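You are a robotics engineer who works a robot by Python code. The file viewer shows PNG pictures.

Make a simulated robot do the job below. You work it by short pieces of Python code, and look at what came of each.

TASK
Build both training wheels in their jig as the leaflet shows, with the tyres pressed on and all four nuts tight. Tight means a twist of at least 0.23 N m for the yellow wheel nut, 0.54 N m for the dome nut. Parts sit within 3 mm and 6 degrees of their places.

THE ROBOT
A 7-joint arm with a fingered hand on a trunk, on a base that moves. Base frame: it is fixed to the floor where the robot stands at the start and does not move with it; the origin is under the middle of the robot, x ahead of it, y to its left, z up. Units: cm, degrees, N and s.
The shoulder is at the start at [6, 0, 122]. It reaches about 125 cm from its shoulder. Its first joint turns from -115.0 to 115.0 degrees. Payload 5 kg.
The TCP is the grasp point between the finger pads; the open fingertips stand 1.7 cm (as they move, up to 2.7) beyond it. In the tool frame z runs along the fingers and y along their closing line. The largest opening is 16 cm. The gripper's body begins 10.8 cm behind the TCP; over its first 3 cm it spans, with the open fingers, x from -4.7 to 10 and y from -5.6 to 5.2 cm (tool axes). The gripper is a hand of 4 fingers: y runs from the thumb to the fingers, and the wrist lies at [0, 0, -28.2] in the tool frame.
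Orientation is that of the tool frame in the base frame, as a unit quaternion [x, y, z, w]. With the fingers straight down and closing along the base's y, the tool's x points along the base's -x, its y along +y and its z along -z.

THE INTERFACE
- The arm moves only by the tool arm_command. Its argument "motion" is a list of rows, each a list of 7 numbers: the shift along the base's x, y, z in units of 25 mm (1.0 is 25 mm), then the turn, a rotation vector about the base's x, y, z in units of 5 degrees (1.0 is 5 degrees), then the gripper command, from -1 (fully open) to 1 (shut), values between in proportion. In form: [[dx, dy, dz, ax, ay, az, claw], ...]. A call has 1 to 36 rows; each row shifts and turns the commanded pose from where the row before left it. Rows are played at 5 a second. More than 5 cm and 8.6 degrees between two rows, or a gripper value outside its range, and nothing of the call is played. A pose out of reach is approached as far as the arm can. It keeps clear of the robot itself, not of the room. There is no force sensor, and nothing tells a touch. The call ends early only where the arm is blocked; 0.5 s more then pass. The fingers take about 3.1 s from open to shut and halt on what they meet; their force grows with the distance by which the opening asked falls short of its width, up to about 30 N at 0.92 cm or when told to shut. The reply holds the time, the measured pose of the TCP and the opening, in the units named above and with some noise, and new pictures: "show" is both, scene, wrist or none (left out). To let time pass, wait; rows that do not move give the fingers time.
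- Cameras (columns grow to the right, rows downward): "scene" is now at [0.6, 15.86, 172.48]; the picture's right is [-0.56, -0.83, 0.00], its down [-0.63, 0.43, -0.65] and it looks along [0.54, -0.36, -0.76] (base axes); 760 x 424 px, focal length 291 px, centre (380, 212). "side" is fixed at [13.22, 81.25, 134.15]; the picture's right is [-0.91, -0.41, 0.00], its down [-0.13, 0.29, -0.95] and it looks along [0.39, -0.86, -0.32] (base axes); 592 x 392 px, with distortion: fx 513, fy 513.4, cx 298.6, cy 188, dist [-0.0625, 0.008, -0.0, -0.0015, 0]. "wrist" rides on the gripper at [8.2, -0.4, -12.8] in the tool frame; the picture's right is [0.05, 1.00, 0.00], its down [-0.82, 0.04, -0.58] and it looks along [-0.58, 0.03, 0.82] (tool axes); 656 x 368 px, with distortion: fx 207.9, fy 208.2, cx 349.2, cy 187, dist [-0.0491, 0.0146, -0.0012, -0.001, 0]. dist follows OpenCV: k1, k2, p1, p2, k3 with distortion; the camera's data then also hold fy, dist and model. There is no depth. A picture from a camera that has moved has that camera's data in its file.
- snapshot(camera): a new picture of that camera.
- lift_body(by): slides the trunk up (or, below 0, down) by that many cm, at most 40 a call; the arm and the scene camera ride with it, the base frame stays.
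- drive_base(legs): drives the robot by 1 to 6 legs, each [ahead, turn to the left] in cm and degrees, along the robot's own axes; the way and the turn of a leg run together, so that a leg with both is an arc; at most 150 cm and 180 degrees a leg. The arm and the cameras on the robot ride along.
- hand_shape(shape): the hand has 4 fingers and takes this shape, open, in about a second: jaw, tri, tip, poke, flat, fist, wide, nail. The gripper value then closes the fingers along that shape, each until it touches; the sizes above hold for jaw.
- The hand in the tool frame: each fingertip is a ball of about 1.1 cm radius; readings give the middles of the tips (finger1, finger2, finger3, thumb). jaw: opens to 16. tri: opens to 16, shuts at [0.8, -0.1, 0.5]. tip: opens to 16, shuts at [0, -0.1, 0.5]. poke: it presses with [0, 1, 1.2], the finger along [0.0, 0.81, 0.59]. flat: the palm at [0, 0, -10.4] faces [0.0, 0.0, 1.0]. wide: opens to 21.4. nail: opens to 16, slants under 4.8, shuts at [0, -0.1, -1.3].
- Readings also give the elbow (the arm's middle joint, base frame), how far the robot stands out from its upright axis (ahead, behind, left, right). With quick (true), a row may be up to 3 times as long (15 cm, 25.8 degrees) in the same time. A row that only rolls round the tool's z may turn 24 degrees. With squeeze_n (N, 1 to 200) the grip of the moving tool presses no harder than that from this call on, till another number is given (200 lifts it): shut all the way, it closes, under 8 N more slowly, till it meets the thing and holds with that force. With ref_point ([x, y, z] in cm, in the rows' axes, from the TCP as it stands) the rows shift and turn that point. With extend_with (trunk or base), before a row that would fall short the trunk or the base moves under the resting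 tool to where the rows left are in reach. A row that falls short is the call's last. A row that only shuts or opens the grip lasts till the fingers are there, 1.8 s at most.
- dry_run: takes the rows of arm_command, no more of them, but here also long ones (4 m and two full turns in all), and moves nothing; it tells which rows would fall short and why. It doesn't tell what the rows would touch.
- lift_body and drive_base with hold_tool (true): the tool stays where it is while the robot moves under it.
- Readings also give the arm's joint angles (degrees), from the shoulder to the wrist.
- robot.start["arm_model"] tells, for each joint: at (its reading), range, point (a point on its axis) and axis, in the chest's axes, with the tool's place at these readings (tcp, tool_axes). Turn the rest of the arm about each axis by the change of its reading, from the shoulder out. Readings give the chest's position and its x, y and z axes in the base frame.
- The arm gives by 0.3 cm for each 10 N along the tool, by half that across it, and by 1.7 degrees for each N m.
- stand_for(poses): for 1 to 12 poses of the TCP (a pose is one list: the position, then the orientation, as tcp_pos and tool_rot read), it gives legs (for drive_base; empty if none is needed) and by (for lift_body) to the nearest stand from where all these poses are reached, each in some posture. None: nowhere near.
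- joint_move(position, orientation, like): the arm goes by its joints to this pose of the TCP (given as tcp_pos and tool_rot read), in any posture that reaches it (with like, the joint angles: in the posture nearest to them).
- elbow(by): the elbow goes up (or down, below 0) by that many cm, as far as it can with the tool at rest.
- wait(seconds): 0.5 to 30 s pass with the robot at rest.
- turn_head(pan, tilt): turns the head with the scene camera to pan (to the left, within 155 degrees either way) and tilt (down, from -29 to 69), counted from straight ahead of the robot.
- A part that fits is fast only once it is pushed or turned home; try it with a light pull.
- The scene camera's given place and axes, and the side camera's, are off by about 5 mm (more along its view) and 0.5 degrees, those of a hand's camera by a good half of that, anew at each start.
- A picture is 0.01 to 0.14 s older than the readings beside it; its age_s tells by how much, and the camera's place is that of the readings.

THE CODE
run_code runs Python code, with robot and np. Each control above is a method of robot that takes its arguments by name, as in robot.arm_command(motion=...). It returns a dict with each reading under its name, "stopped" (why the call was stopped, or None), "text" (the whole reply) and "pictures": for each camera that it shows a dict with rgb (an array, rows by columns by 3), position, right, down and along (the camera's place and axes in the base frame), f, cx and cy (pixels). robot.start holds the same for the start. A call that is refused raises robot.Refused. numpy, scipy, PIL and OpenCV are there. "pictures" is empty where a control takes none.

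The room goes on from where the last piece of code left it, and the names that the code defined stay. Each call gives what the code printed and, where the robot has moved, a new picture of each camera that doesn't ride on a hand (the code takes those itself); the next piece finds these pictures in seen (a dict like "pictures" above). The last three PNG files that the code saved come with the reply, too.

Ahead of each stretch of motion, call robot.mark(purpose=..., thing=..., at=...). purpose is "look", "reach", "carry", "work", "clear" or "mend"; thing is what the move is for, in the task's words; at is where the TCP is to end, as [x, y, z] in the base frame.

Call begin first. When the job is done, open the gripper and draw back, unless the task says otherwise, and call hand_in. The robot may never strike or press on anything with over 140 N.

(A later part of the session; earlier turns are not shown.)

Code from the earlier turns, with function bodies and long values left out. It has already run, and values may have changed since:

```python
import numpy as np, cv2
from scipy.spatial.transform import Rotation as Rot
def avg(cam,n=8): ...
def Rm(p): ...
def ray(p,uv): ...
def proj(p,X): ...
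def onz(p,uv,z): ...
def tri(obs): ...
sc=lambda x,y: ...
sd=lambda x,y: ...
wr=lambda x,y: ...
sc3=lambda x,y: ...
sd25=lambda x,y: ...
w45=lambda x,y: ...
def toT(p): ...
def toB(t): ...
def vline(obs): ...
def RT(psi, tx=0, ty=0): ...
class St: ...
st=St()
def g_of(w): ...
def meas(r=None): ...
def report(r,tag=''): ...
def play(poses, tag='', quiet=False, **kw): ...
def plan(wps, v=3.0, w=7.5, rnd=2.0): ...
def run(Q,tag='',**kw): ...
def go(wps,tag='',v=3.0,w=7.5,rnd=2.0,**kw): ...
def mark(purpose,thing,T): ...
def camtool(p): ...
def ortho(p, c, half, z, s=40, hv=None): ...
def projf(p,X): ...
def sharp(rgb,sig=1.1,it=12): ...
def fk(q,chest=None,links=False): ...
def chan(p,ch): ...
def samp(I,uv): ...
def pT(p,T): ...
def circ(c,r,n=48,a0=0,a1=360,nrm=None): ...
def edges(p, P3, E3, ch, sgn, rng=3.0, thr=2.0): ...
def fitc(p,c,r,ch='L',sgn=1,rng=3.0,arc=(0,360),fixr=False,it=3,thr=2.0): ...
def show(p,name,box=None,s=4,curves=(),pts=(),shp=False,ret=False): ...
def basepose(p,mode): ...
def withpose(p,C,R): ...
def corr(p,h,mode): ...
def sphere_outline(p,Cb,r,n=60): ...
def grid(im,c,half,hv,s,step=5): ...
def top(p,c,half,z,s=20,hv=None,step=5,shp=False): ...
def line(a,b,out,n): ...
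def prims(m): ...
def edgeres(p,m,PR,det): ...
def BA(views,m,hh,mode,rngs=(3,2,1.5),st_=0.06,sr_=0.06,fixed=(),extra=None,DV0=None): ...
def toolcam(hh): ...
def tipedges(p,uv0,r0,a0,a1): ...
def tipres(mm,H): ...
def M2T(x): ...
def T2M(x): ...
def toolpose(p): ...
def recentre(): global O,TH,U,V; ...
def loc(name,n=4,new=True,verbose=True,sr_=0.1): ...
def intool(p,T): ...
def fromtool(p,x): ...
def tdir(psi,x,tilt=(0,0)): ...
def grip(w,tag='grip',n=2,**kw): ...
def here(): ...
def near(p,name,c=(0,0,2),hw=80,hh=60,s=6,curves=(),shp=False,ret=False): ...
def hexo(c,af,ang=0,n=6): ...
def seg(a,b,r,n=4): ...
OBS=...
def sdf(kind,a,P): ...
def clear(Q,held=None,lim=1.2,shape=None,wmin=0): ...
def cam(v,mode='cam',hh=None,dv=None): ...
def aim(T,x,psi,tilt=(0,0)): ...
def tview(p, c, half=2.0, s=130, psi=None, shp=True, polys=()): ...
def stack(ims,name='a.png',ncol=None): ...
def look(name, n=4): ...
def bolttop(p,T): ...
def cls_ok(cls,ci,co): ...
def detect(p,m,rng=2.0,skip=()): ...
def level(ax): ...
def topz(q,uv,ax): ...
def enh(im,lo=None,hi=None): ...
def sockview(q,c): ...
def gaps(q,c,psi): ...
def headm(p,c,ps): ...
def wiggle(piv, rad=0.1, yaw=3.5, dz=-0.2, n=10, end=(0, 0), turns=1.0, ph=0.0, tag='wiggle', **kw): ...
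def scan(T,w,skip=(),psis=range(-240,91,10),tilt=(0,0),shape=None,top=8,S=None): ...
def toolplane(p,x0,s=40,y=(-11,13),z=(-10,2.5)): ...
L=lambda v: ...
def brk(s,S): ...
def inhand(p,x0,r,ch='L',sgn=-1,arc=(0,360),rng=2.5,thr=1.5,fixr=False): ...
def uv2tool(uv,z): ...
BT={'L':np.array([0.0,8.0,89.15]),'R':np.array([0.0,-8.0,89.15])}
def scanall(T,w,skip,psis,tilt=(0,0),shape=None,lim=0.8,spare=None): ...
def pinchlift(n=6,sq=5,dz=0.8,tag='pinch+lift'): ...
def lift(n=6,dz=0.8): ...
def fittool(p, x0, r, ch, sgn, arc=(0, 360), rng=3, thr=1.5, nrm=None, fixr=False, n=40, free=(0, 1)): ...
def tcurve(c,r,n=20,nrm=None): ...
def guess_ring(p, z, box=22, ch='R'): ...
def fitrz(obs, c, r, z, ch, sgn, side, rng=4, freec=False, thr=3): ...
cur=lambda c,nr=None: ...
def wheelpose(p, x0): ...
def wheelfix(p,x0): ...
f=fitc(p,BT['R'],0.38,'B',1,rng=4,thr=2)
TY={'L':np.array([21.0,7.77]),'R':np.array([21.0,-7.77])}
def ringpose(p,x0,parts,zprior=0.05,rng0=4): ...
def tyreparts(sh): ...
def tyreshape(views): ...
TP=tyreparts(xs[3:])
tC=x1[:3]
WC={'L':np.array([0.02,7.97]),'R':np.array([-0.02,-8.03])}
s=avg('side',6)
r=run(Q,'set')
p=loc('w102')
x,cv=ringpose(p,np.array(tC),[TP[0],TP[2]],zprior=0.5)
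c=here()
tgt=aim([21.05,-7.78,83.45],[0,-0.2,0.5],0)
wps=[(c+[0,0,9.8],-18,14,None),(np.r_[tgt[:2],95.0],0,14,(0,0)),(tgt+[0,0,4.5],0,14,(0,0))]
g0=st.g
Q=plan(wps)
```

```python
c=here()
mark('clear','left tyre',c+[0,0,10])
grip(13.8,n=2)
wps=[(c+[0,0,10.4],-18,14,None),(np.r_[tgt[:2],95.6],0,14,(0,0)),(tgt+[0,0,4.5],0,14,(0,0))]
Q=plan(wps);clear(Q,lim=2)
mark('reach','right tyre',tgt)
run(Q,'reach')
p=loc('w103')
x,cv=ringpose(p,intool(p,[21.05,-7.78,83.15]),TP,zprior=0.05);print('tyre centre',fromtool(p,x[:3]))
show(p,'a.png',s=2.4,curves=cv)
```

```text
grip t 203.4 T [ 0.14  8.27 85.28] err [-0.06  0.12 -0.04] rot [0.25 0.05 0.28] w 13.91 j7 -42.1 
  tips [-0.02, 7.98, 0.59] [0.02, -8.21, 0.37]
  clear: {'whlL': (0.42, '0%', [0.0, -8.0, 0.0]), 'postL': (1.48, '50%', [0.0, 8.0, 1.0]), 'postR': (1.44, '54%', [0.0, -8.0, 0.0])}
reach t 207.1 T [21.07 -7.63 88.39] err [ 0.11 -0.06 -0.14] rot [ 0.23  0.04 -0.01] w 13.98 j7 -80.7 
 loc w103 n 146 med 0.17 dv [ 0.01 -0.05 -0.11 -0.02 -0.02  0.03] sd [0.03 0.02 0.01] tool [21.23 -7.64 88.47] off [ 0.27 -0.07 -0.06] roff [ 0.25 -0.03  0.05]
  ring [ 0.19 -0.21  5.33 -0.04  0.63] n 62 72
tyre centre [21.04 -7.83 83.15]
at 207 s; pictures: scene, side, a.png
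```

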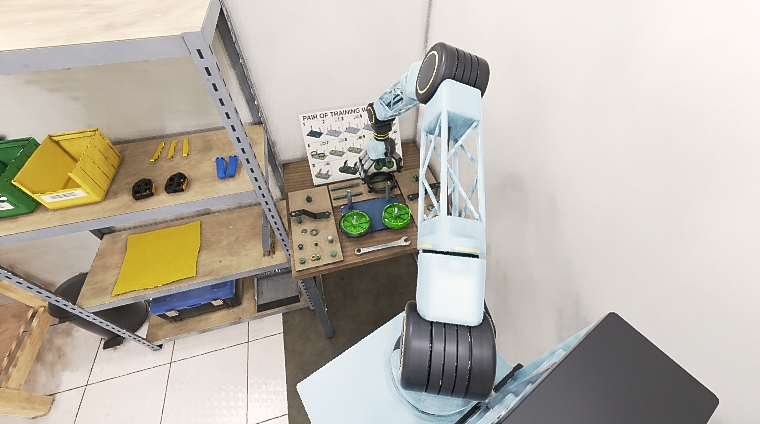

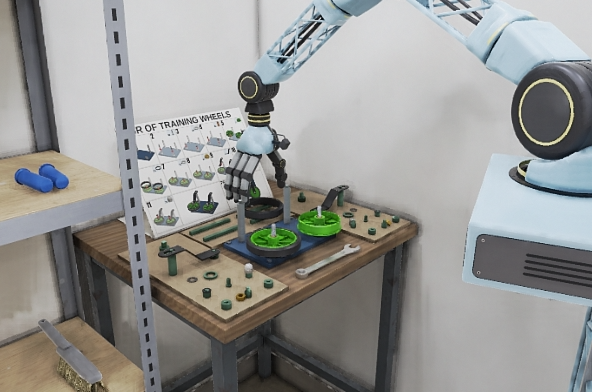

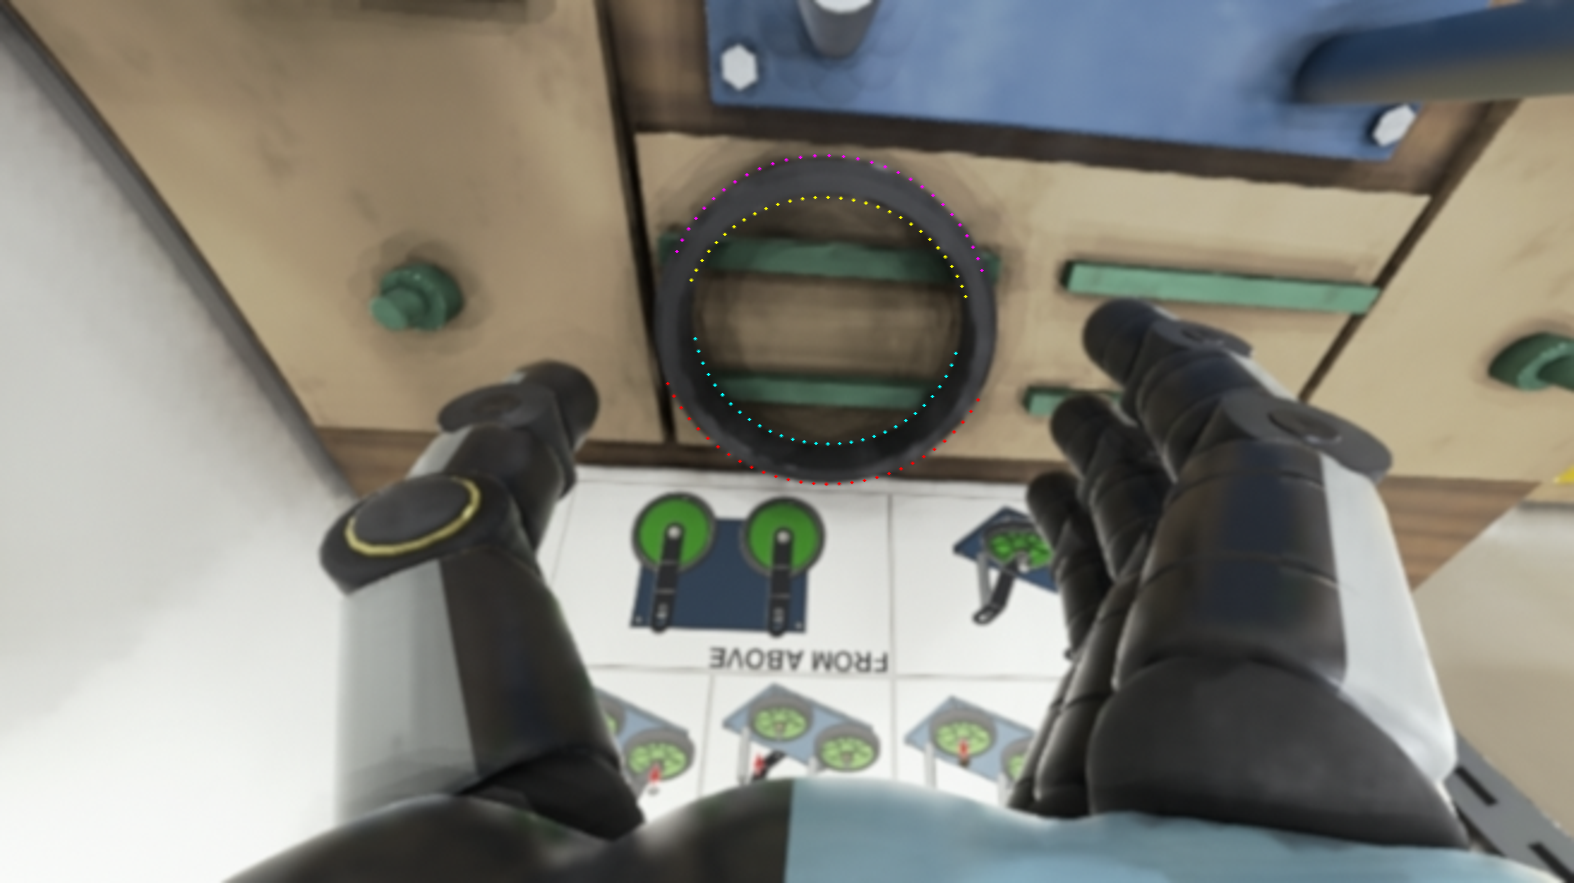

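```python
tgt=aim([21.04,-7.83,83.45],[0,-0.2,0.5],0)
go([(tgt+[0,0,1.5],),(tgt,)],'down',v=1.5)
grip(0,n=3,squeeze_n=30)
mark('carry','right tyre',[0,-8,88.3])
lift(4)
p=loc('w104')
x,cv=ringpose(p,np.array(tC),TP,zprior=0.3);print('tyre centre',fromtool(p,x[:3]))
show(p,'a.png',s=2.4,curves=cv)
```

```text
down t 208.7 T [20.92 -7.4  83.98] err [ 0.15  0.16 -0.03] rot [0.23 0.04 0.22] w 13.98 j7 -79.5 
grip t 210.6 T [20.93 -7.43 83.97] err [ 0.16  0.13 -0.04] rot [ 0.24 -0.08  0.22] w 11.27 j7 -79.5 
  tips [-0.05, 7.02, 0.74] [0.11, -7.31, 0.41]
lift t 211.8 T [20.75 -7.61 87.16] err [-0.02 -0.05 -0.05] rot [ 0.24 -0.08  0.22] w 11.09 j7 -80.0 
 loc w104 n 145 med 0.12 dv [ 0.07 -0.02 -0.2  -0.04 -0.   -0.02] sd [0.02 0.02 0.01] tool [20.96 -7.63 87.18] off [ 0.19 -0.07 -0.03] roff [ 0.26 -0.15  0.07]
  ring [ 0.24 -0.33  0.81 -1.79 -3.12] n 40 70
tyre centre [20.72 -7.95 86.37]
at 212 s; pictures: scene, side, a.png
```

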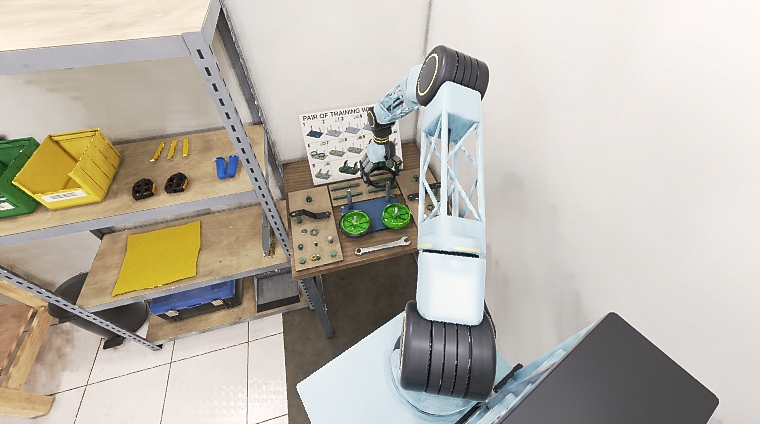

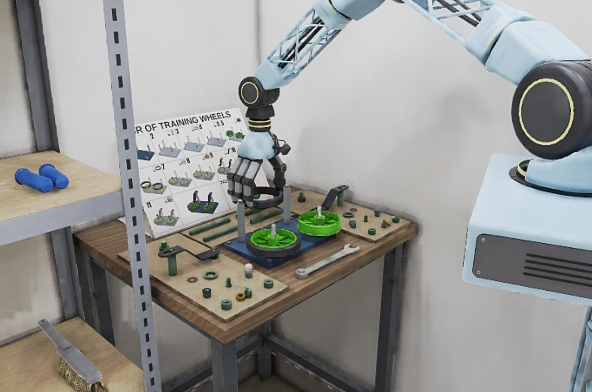

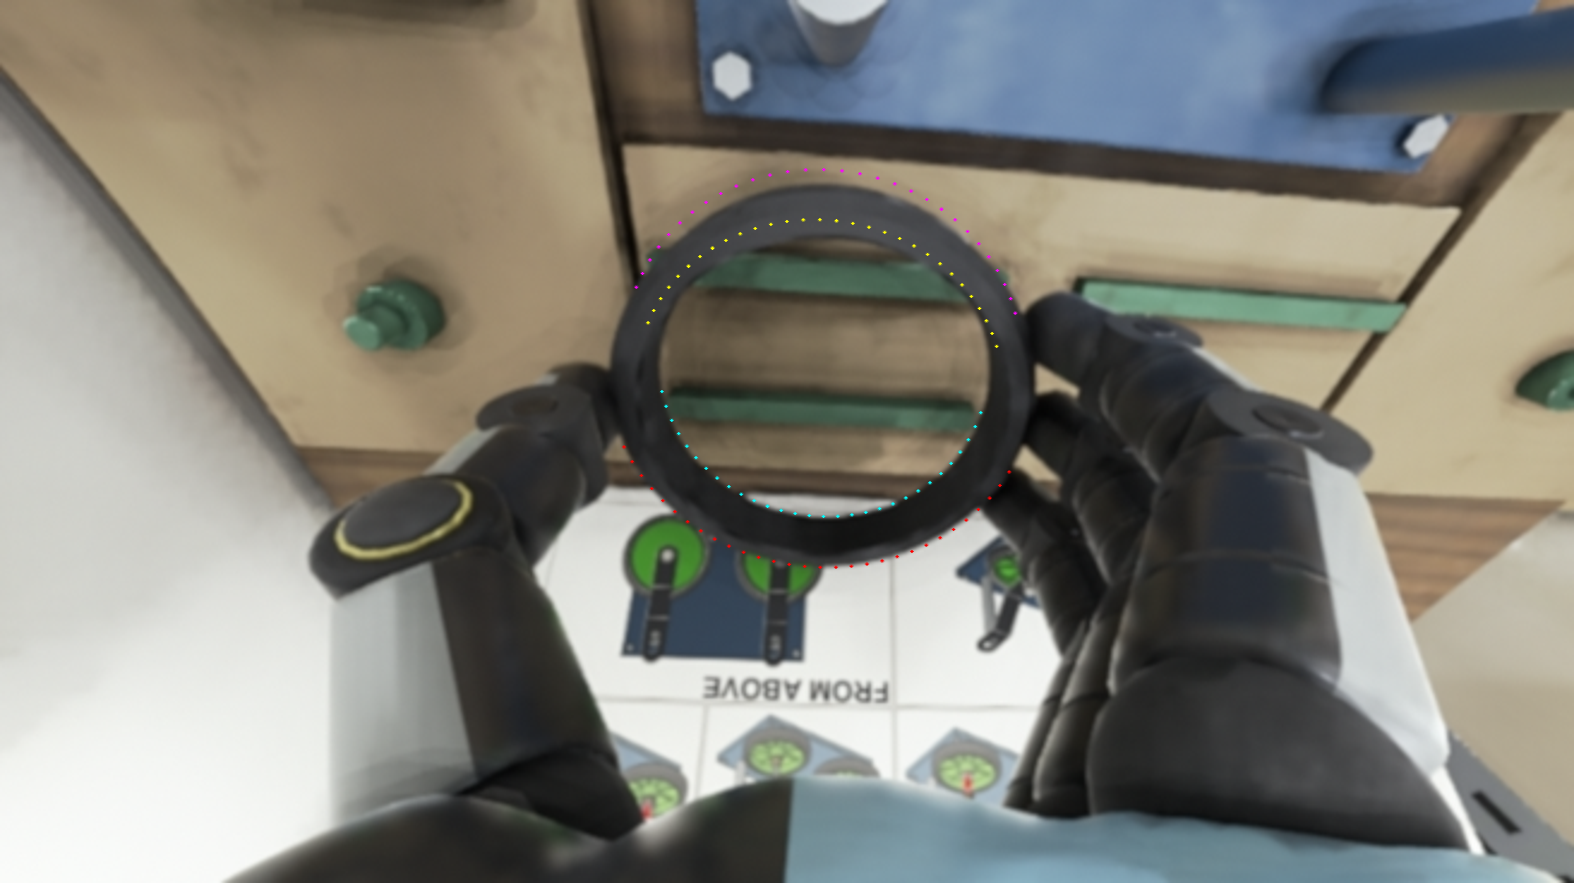

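```python
x,cv=ringpose(p,np.array([0.0,-0.25,0.8]),TP,zprior=0.3,rng0=6);print('tyre centre',fromtool(p,x[:3]))
x,cv=ringpose(p,x[:3],TP,zprior=0.5,rng0=4);print('tyre centre',fromtool(p,x[:3]))
show(p,'a.png',(230,50,460,260),s=5,curves=cv)
```

```text
ring [-0.1  -0.18  0.85  0.61 -0.17] n 78 96
tyre centre [21.06 -7.8  86.33]
  ring [-0.1  -0.18  0.85  0.62 -0.14] n 76 97
tyre centre [21.06 -7.8  86.33]
at 212 s; pictures: a.png
```

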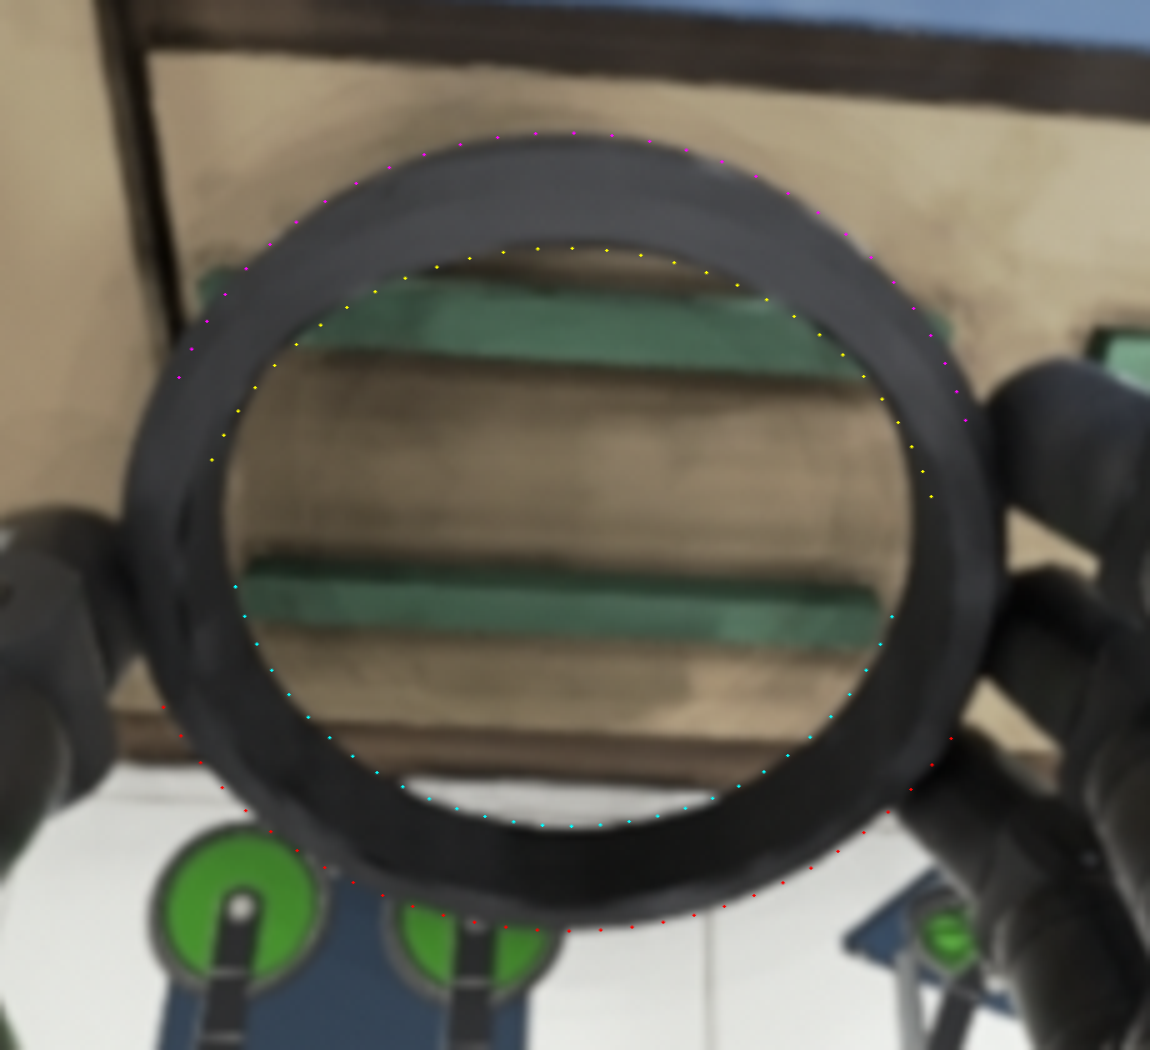

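```python
tC=x[:3].copy();tl=level(Rot.from_rotvec([x[3],x[4],0],degrees=True).apply([0,0,1]));print(tl)
OBS['tyreR']=('box',[17,25,-14,-1.5,70,82.1])
ring=np.array([[tC[0]+5.8*np.cos(a),tC[1]+5.8*np.sin(a),tC[2]+dz,0.5] for a in np.linspace(0,2*np.pi,36) for dz in(-0.5,0.5)])
st.off=np.array([0.1,0.0,-0.1]);ps=42
tg=aim([-0.02,-8.03,87.4],tC,ps,tl);c=here()
Q=plan([(np.r_[c[:2],96.0],5),(np.r_[tg[:2],96.0],ps,None,tl),(tg+[0,0,1.5],),(tg,)]);clear(Q,ring,lim=1.6,wmin=12.4)
mark('carry','right tyre',tg)
run(Q,'carry')
p=loc('w105')
x,cv=ringpose(p,tC,[TP[0],TP[2]],zprior=0.1);print('tyre centre',fromtool(p,x[:3]))
f=fitc(p,[0,-8,BT],0.38,'L',-1,rng=2);print(f and f['c'])
show(p,'a.png',(200,30,490,270),s=4.5,curves=cv+[circ([-0.02,-8.03,86.2],1.35)[0],circ([-0.02,-8.03,BT],0.38,12)[0]])
```

```text
(np.float64(-0.6162940293963842), np.float64(0.14069147328957085))
  clear: {'postR': (1.52, '64%', 'held'), 'whlR': (0.66, '97%', 'held')}
carry t 215.2 T [-0.27 -8.   88.29] err [ 0.04 -0.02 -0.06] rot [0.06 0.13 0.06] w 11.05 j7 -107.9 
 loc w105 n 137 med 0.12 dv [-0.09 -0.    0.01 -0.   -0.02  0.02] sd [0.03 0.02 0.03] tool [-0.28 -8.06 88.32] off [ 0.03 -0.08 -0.02] roff [0.03 0.22 0.11]
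  ring [-0.12 -0.15  0.92  0.14 -0.94] n 31 40
tyre centre [-0.1  -8.08 87.41]
Traceback (most recent call last):
  File "code124", line 11, in <module>
    f=fitc(p,[0,-8,BT],0.38,'L',-1,rng=2);print(f and f['c'])
  File "code11", line 23, in fitc
    P3,E3=circ([x[0],x[1],c[2]],x[2],48,*arc);m,n,ok,st_=edges(p,P3,E3,ch,sgn,rng if i==0 else min(rng,2.0),thr)
          ~~~~^^^^^^^^^^^^^^^^^^^^^^^^^^^^^^^
  File "code11", line 11, in circ
    return np.array(c,float)+r*e,e
           ~~~~~~~~^^^^^^^^^
TypeError: float() argument must be a string or a real number, not 'dict'
at 215 s; pictures: scene, side
```

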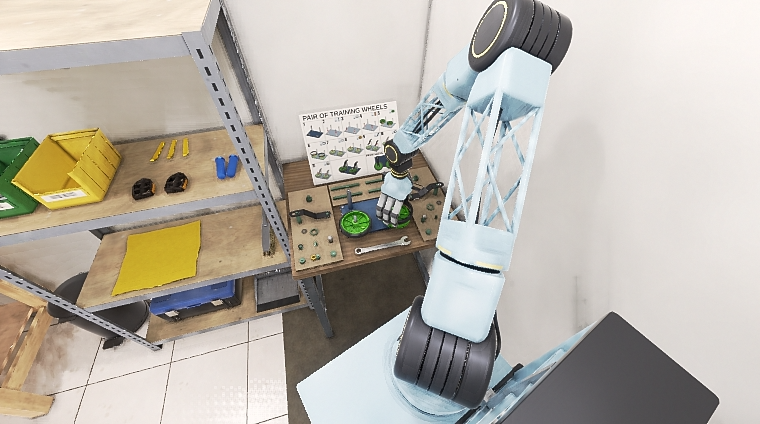

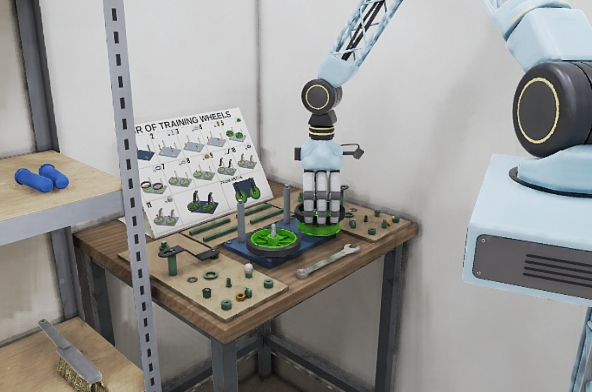

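```python
print(BT)
BZ=89.15
f=fitc(p,[0,-8,86.2],1.3,'L',-1,rng=2);print(f and (f['c'],f['r'],f['n']))
f=fitc(p,[0,-8,BZ],0.38,'L',-1,rng=2);print(f and (f['c'],f['r'],f['n']))
print(fromtool(p,tC))
show(p,'a.png',(200,30,490,270),s=4.5,curves=cv+[circ([-0.02,-8.03,86.2],1.35)[0],circ([-0.02,-8.03,BZ],0.38,12)[0]])
```

```text
{'L': array([ 0.03,  7.99, 89.15]), 'R': array([ 0.02, -8.  , 89.15])}
None
None
[-0.1  -8.11 87.48]
at 215 s; pictures: a.png
```

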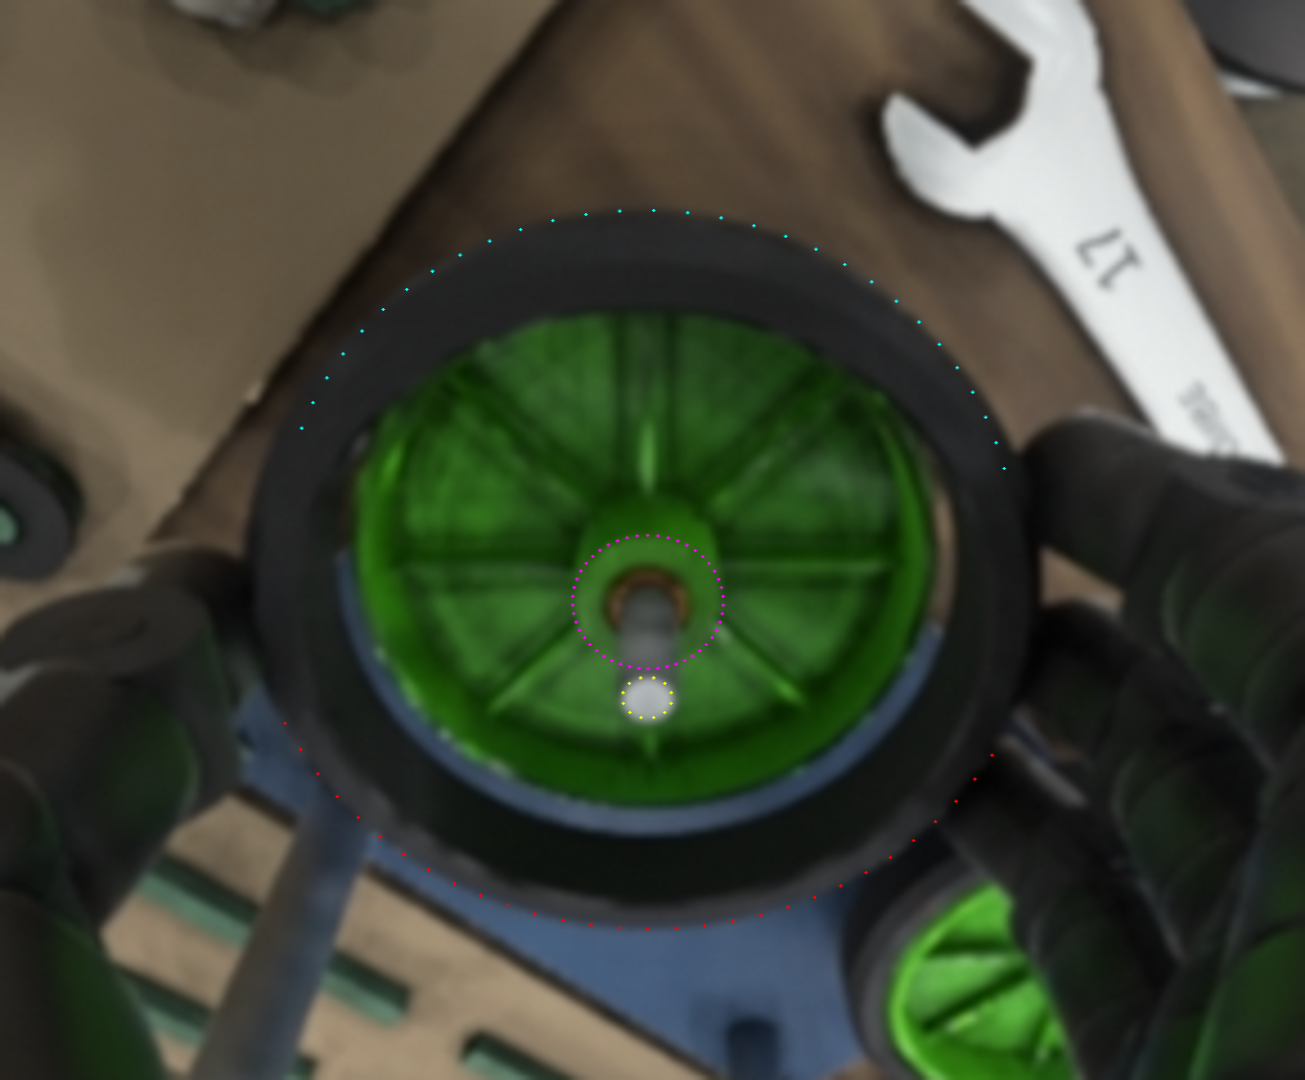

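```python
c=here()+[0.08,0.06,0]
mark('work','right tyre',c+[0,0,-3.8])
Q=np.array([np.r_[c+[0,0,-d],st.psi,st.tilt,st.g] for d in (0.2,0.5,0.8,1.1,1.4)])
run(Q,'lower')
p=loc('w106');print(fromtool(p,tC))
if st.off[2]<0.1:
    e=np.array([-0.01,-8.02,0])-fromtool(p,tC);e[2]=0;c=here()+np.clip(e,-0.1,0.1);dz=fromtool(p,tC)[2]-84.67+0.95;print(dz)
    Q=np.array([np.r_[c+[0,0,-d],st.psi,st.tilt,st.g] for d in list(np.linspace(0,dz,9)[1:])+[dz]])
    r=run(Q,'press');print(r['fingertips'])
    p=loc('w107')
x,cv=ringpose(p,tC,[TP[0],TP[2]],zprior=0.5);print('tyre centre',fromtool(p,x[:3]))
show(p,'a.png',(200,30,490,270),s=4.5,curves=cv)
```

```text
lower t 216.7 T [-0.32 -7.88 87.09] err [-0.09  0.04  0.14] rot [-0.04  0.07  0.28] w 10.5 j7 -106.9 
 loc w106 n 123 med 0.12 dv [-0.05 -0.05 -0.06 -0.09 -0.04  0.03] sd [0.03 0.03 0.04] tool [-0.27 -7.95 86.95] off [-0.04 -0.03  0.  ] roff [-0.05  0.11  0.22]
[-0.08 -8.   86.1 ]
2.3801858359489474
press t 218.5 T [-0.36 -8.21 85.47] err [-0.2  -0.28  0.9 ] rot [0.06 0.13 0.17] w 10.17 j7 -106.5 
[[3.08, 5.76, 0.63], [0.04, 6.72, 0.58], [-3.05, 6.19, 0.63], [-0.04, -6.79, 0.41]]
 loc w107 n 121 med 0.11 dv [ 0.06  0.   -0.05 -0.07 -0.02  0.06] sd [0.02 0.02 0.03] tool [-0.27 -8.2  85.44] off [-0.11 -0.27  0.87] roff [0.   0.14 0.09]
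  ring [-0.08 -0.03  1.11  5.42 -6.1 ] n 20 27
tyre centre [-0.2  -8.16 84.32]
at 219 s; pictures: scene, side, a.png
```

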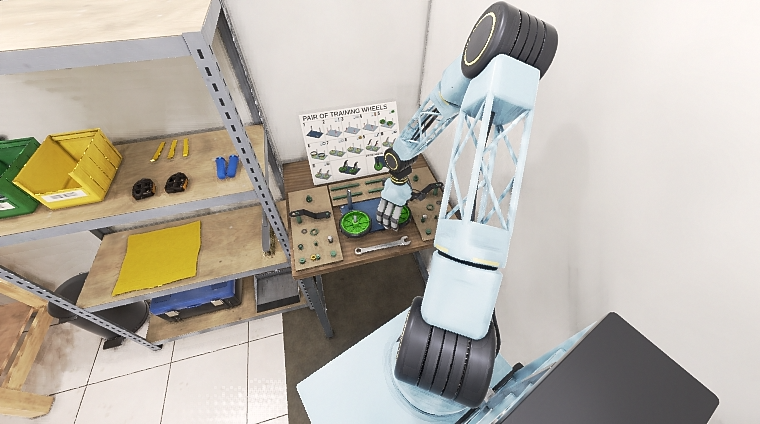

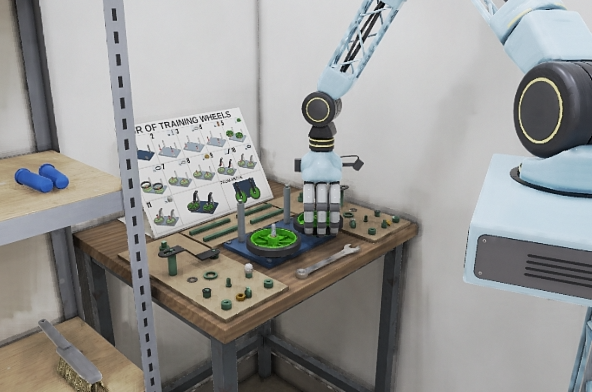

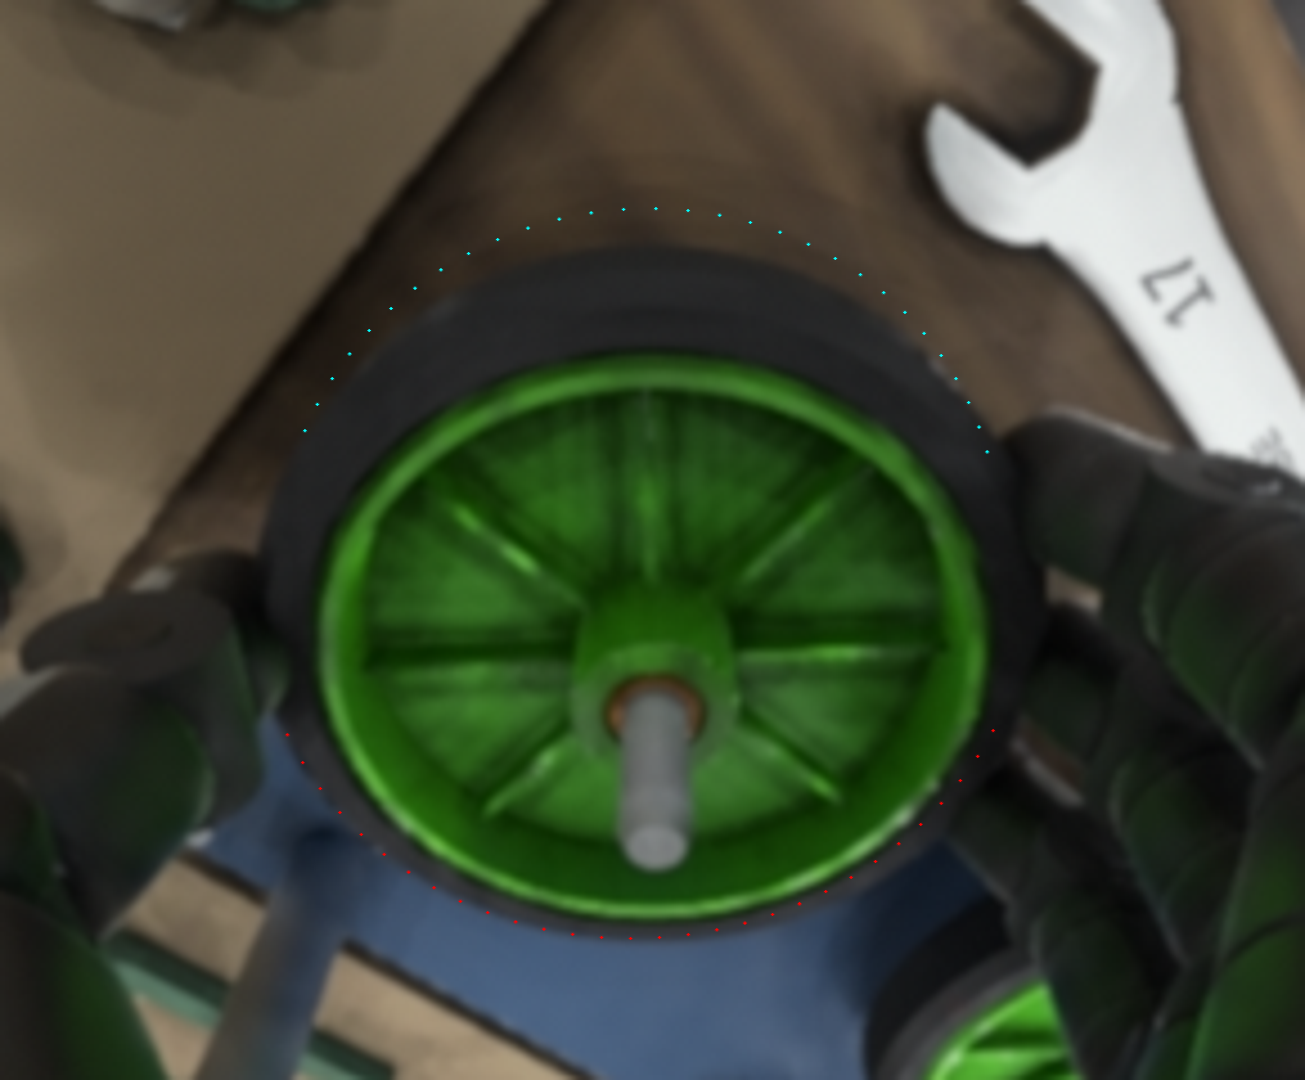

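```python
x,cv=ringpose(p,np.array([-0.45,-0.05,0.7]),[TP[0],TP[2]],zprior=0.5,rng0=6);x,cv=ringpose(p,x[:3],[TP[0],TP[2]],zprior=0.5);print('tyre centre',fromtool(p,x[:3]))
for nm,c in(('w107',[0,-8]),('w100',[0,8])):
    q=L(nm);f=fitc(q,[*c,85.84],5.2,'G',-1,rng=4) ;print(nm,f and (f['c'],f['r'],f['n']))
stack([enh(near(L('w100'),'',(0,0,0.5),hw=110,hh=100,s=4,ret=True),0,160),enh(near(L('w106'),'',(0,0,0.5),hw=110,hh=100,s=4,ret=True),0,110),enh(near(L('w107'),'',(0,0,0.5),hw=110,hh=100,s=4,ret=True,curves=cv),0,110)],'a.png',2)
```

```text
ring [-0.5  -0.05  0.66  0.7   1.73] n 32 36
  ring [-0.5  -0.05  0.65  0.7   1.79] n 32 36
tyre centre [ 0.13 -7.9  84.78]
w107 (array([-0.11, -8.15, 85.84]), np.float64(5.050570773138172), 21)
w100 (array([-0.23,  8.09, 85.84]), np.float64(5.123143986076937), 21)
at 219 s; pictures: a.png
```

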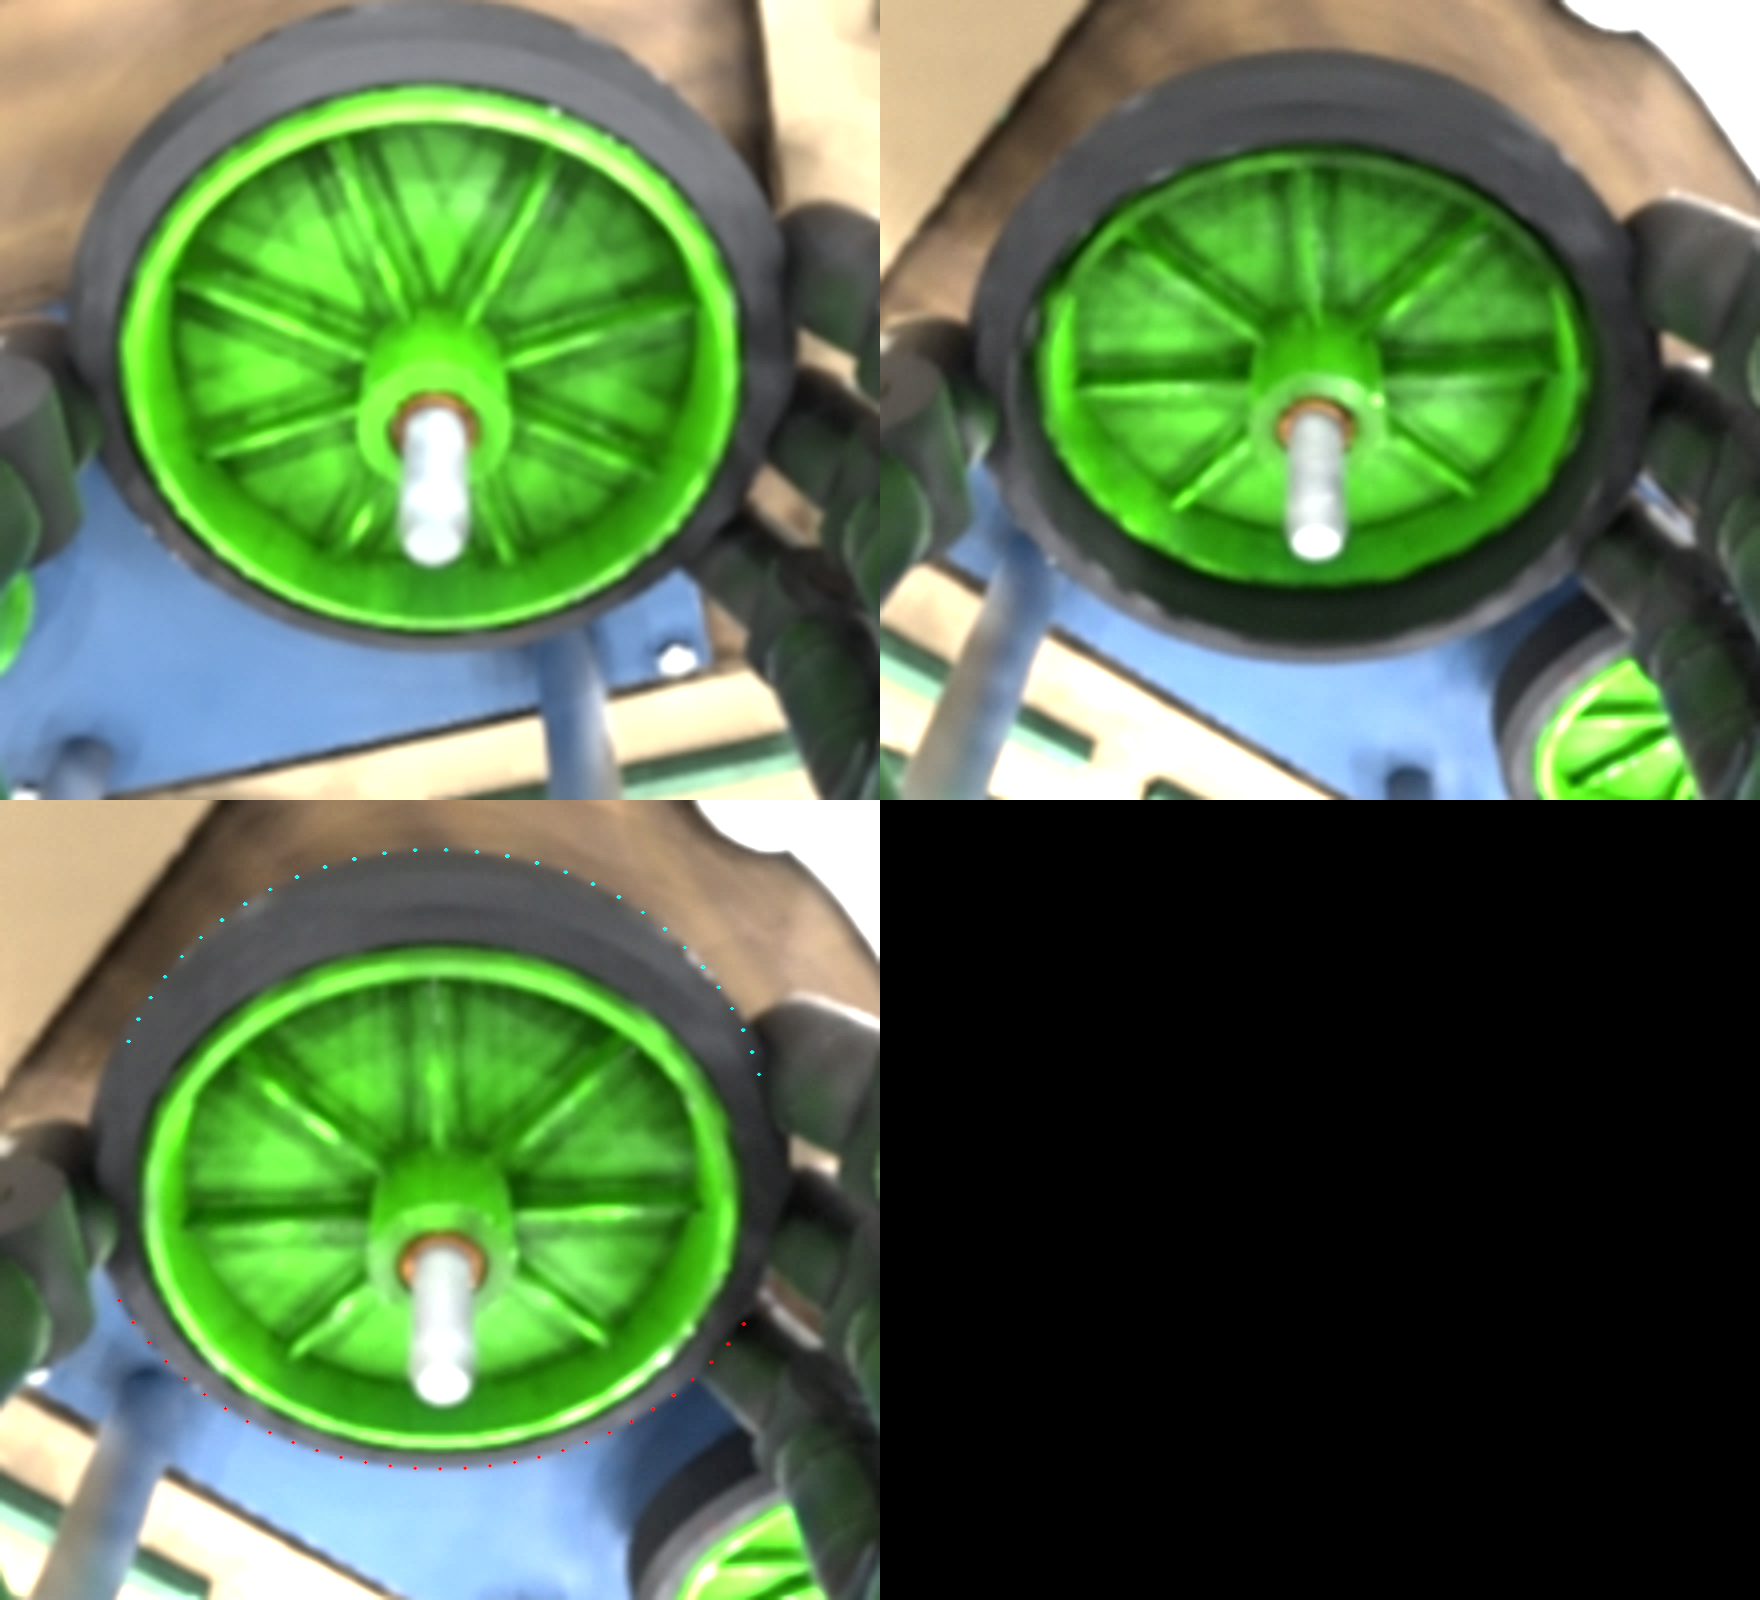

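```python
c=here()
mark('work','right tyre',c+[-0.15,-0.27,1.4])
Q=np.array([np.r_[c+d,st.psi,st.tilt,st.g] for d in ([-0.06,-0.1,0.35],[-0.12,-0.2,0.7],[-0.15,-0.27,1.05],[-0.15,-0.27,1.4])])
r=run(Q,'pull');print(r['fingertips'])
p=loc('w108');x,cv=ringpose(p,x[:3],[TP[0],TP[2]],zprior=0.5);print('tyre centre',fromtool(p,x[:3]))
stack([enh(near(L(n),'',(0,0,0.5),hw=110,hh=100,s=4,ret=True),0,110) for n in('w107','w108')],'a.png',2)
```

```text
pull t 219.8 T [-0.36 -8.19 86.05] err [-0.06  0.01  0.08] rot [-0.    0.22  0.17] w 10.16 j7 -107.0 
[[3.08, 5.76, 0.63], [0.04, 6.72, 0.58], [-3.05, 6.19, 0.63], [-0.03, -6.93, 0.38]]
 loc w108 n 113 med 0.11 dv [-0.02  0.04 -0.07 -0.02 -0.04 -0.  ] sd [0.02 0.02 0.04] tool [-0.23 -8.27 85.94] off [ 0.07 -0.07 -0.02] roff [0.   0.31 0.16]
  ring [-0.52 -0.05  0.77  0.77  1.97] n 33 36
tyre centre [ 0.18 -7.96 85.17]
at 220 s; pictures: scene, side, a.png
```

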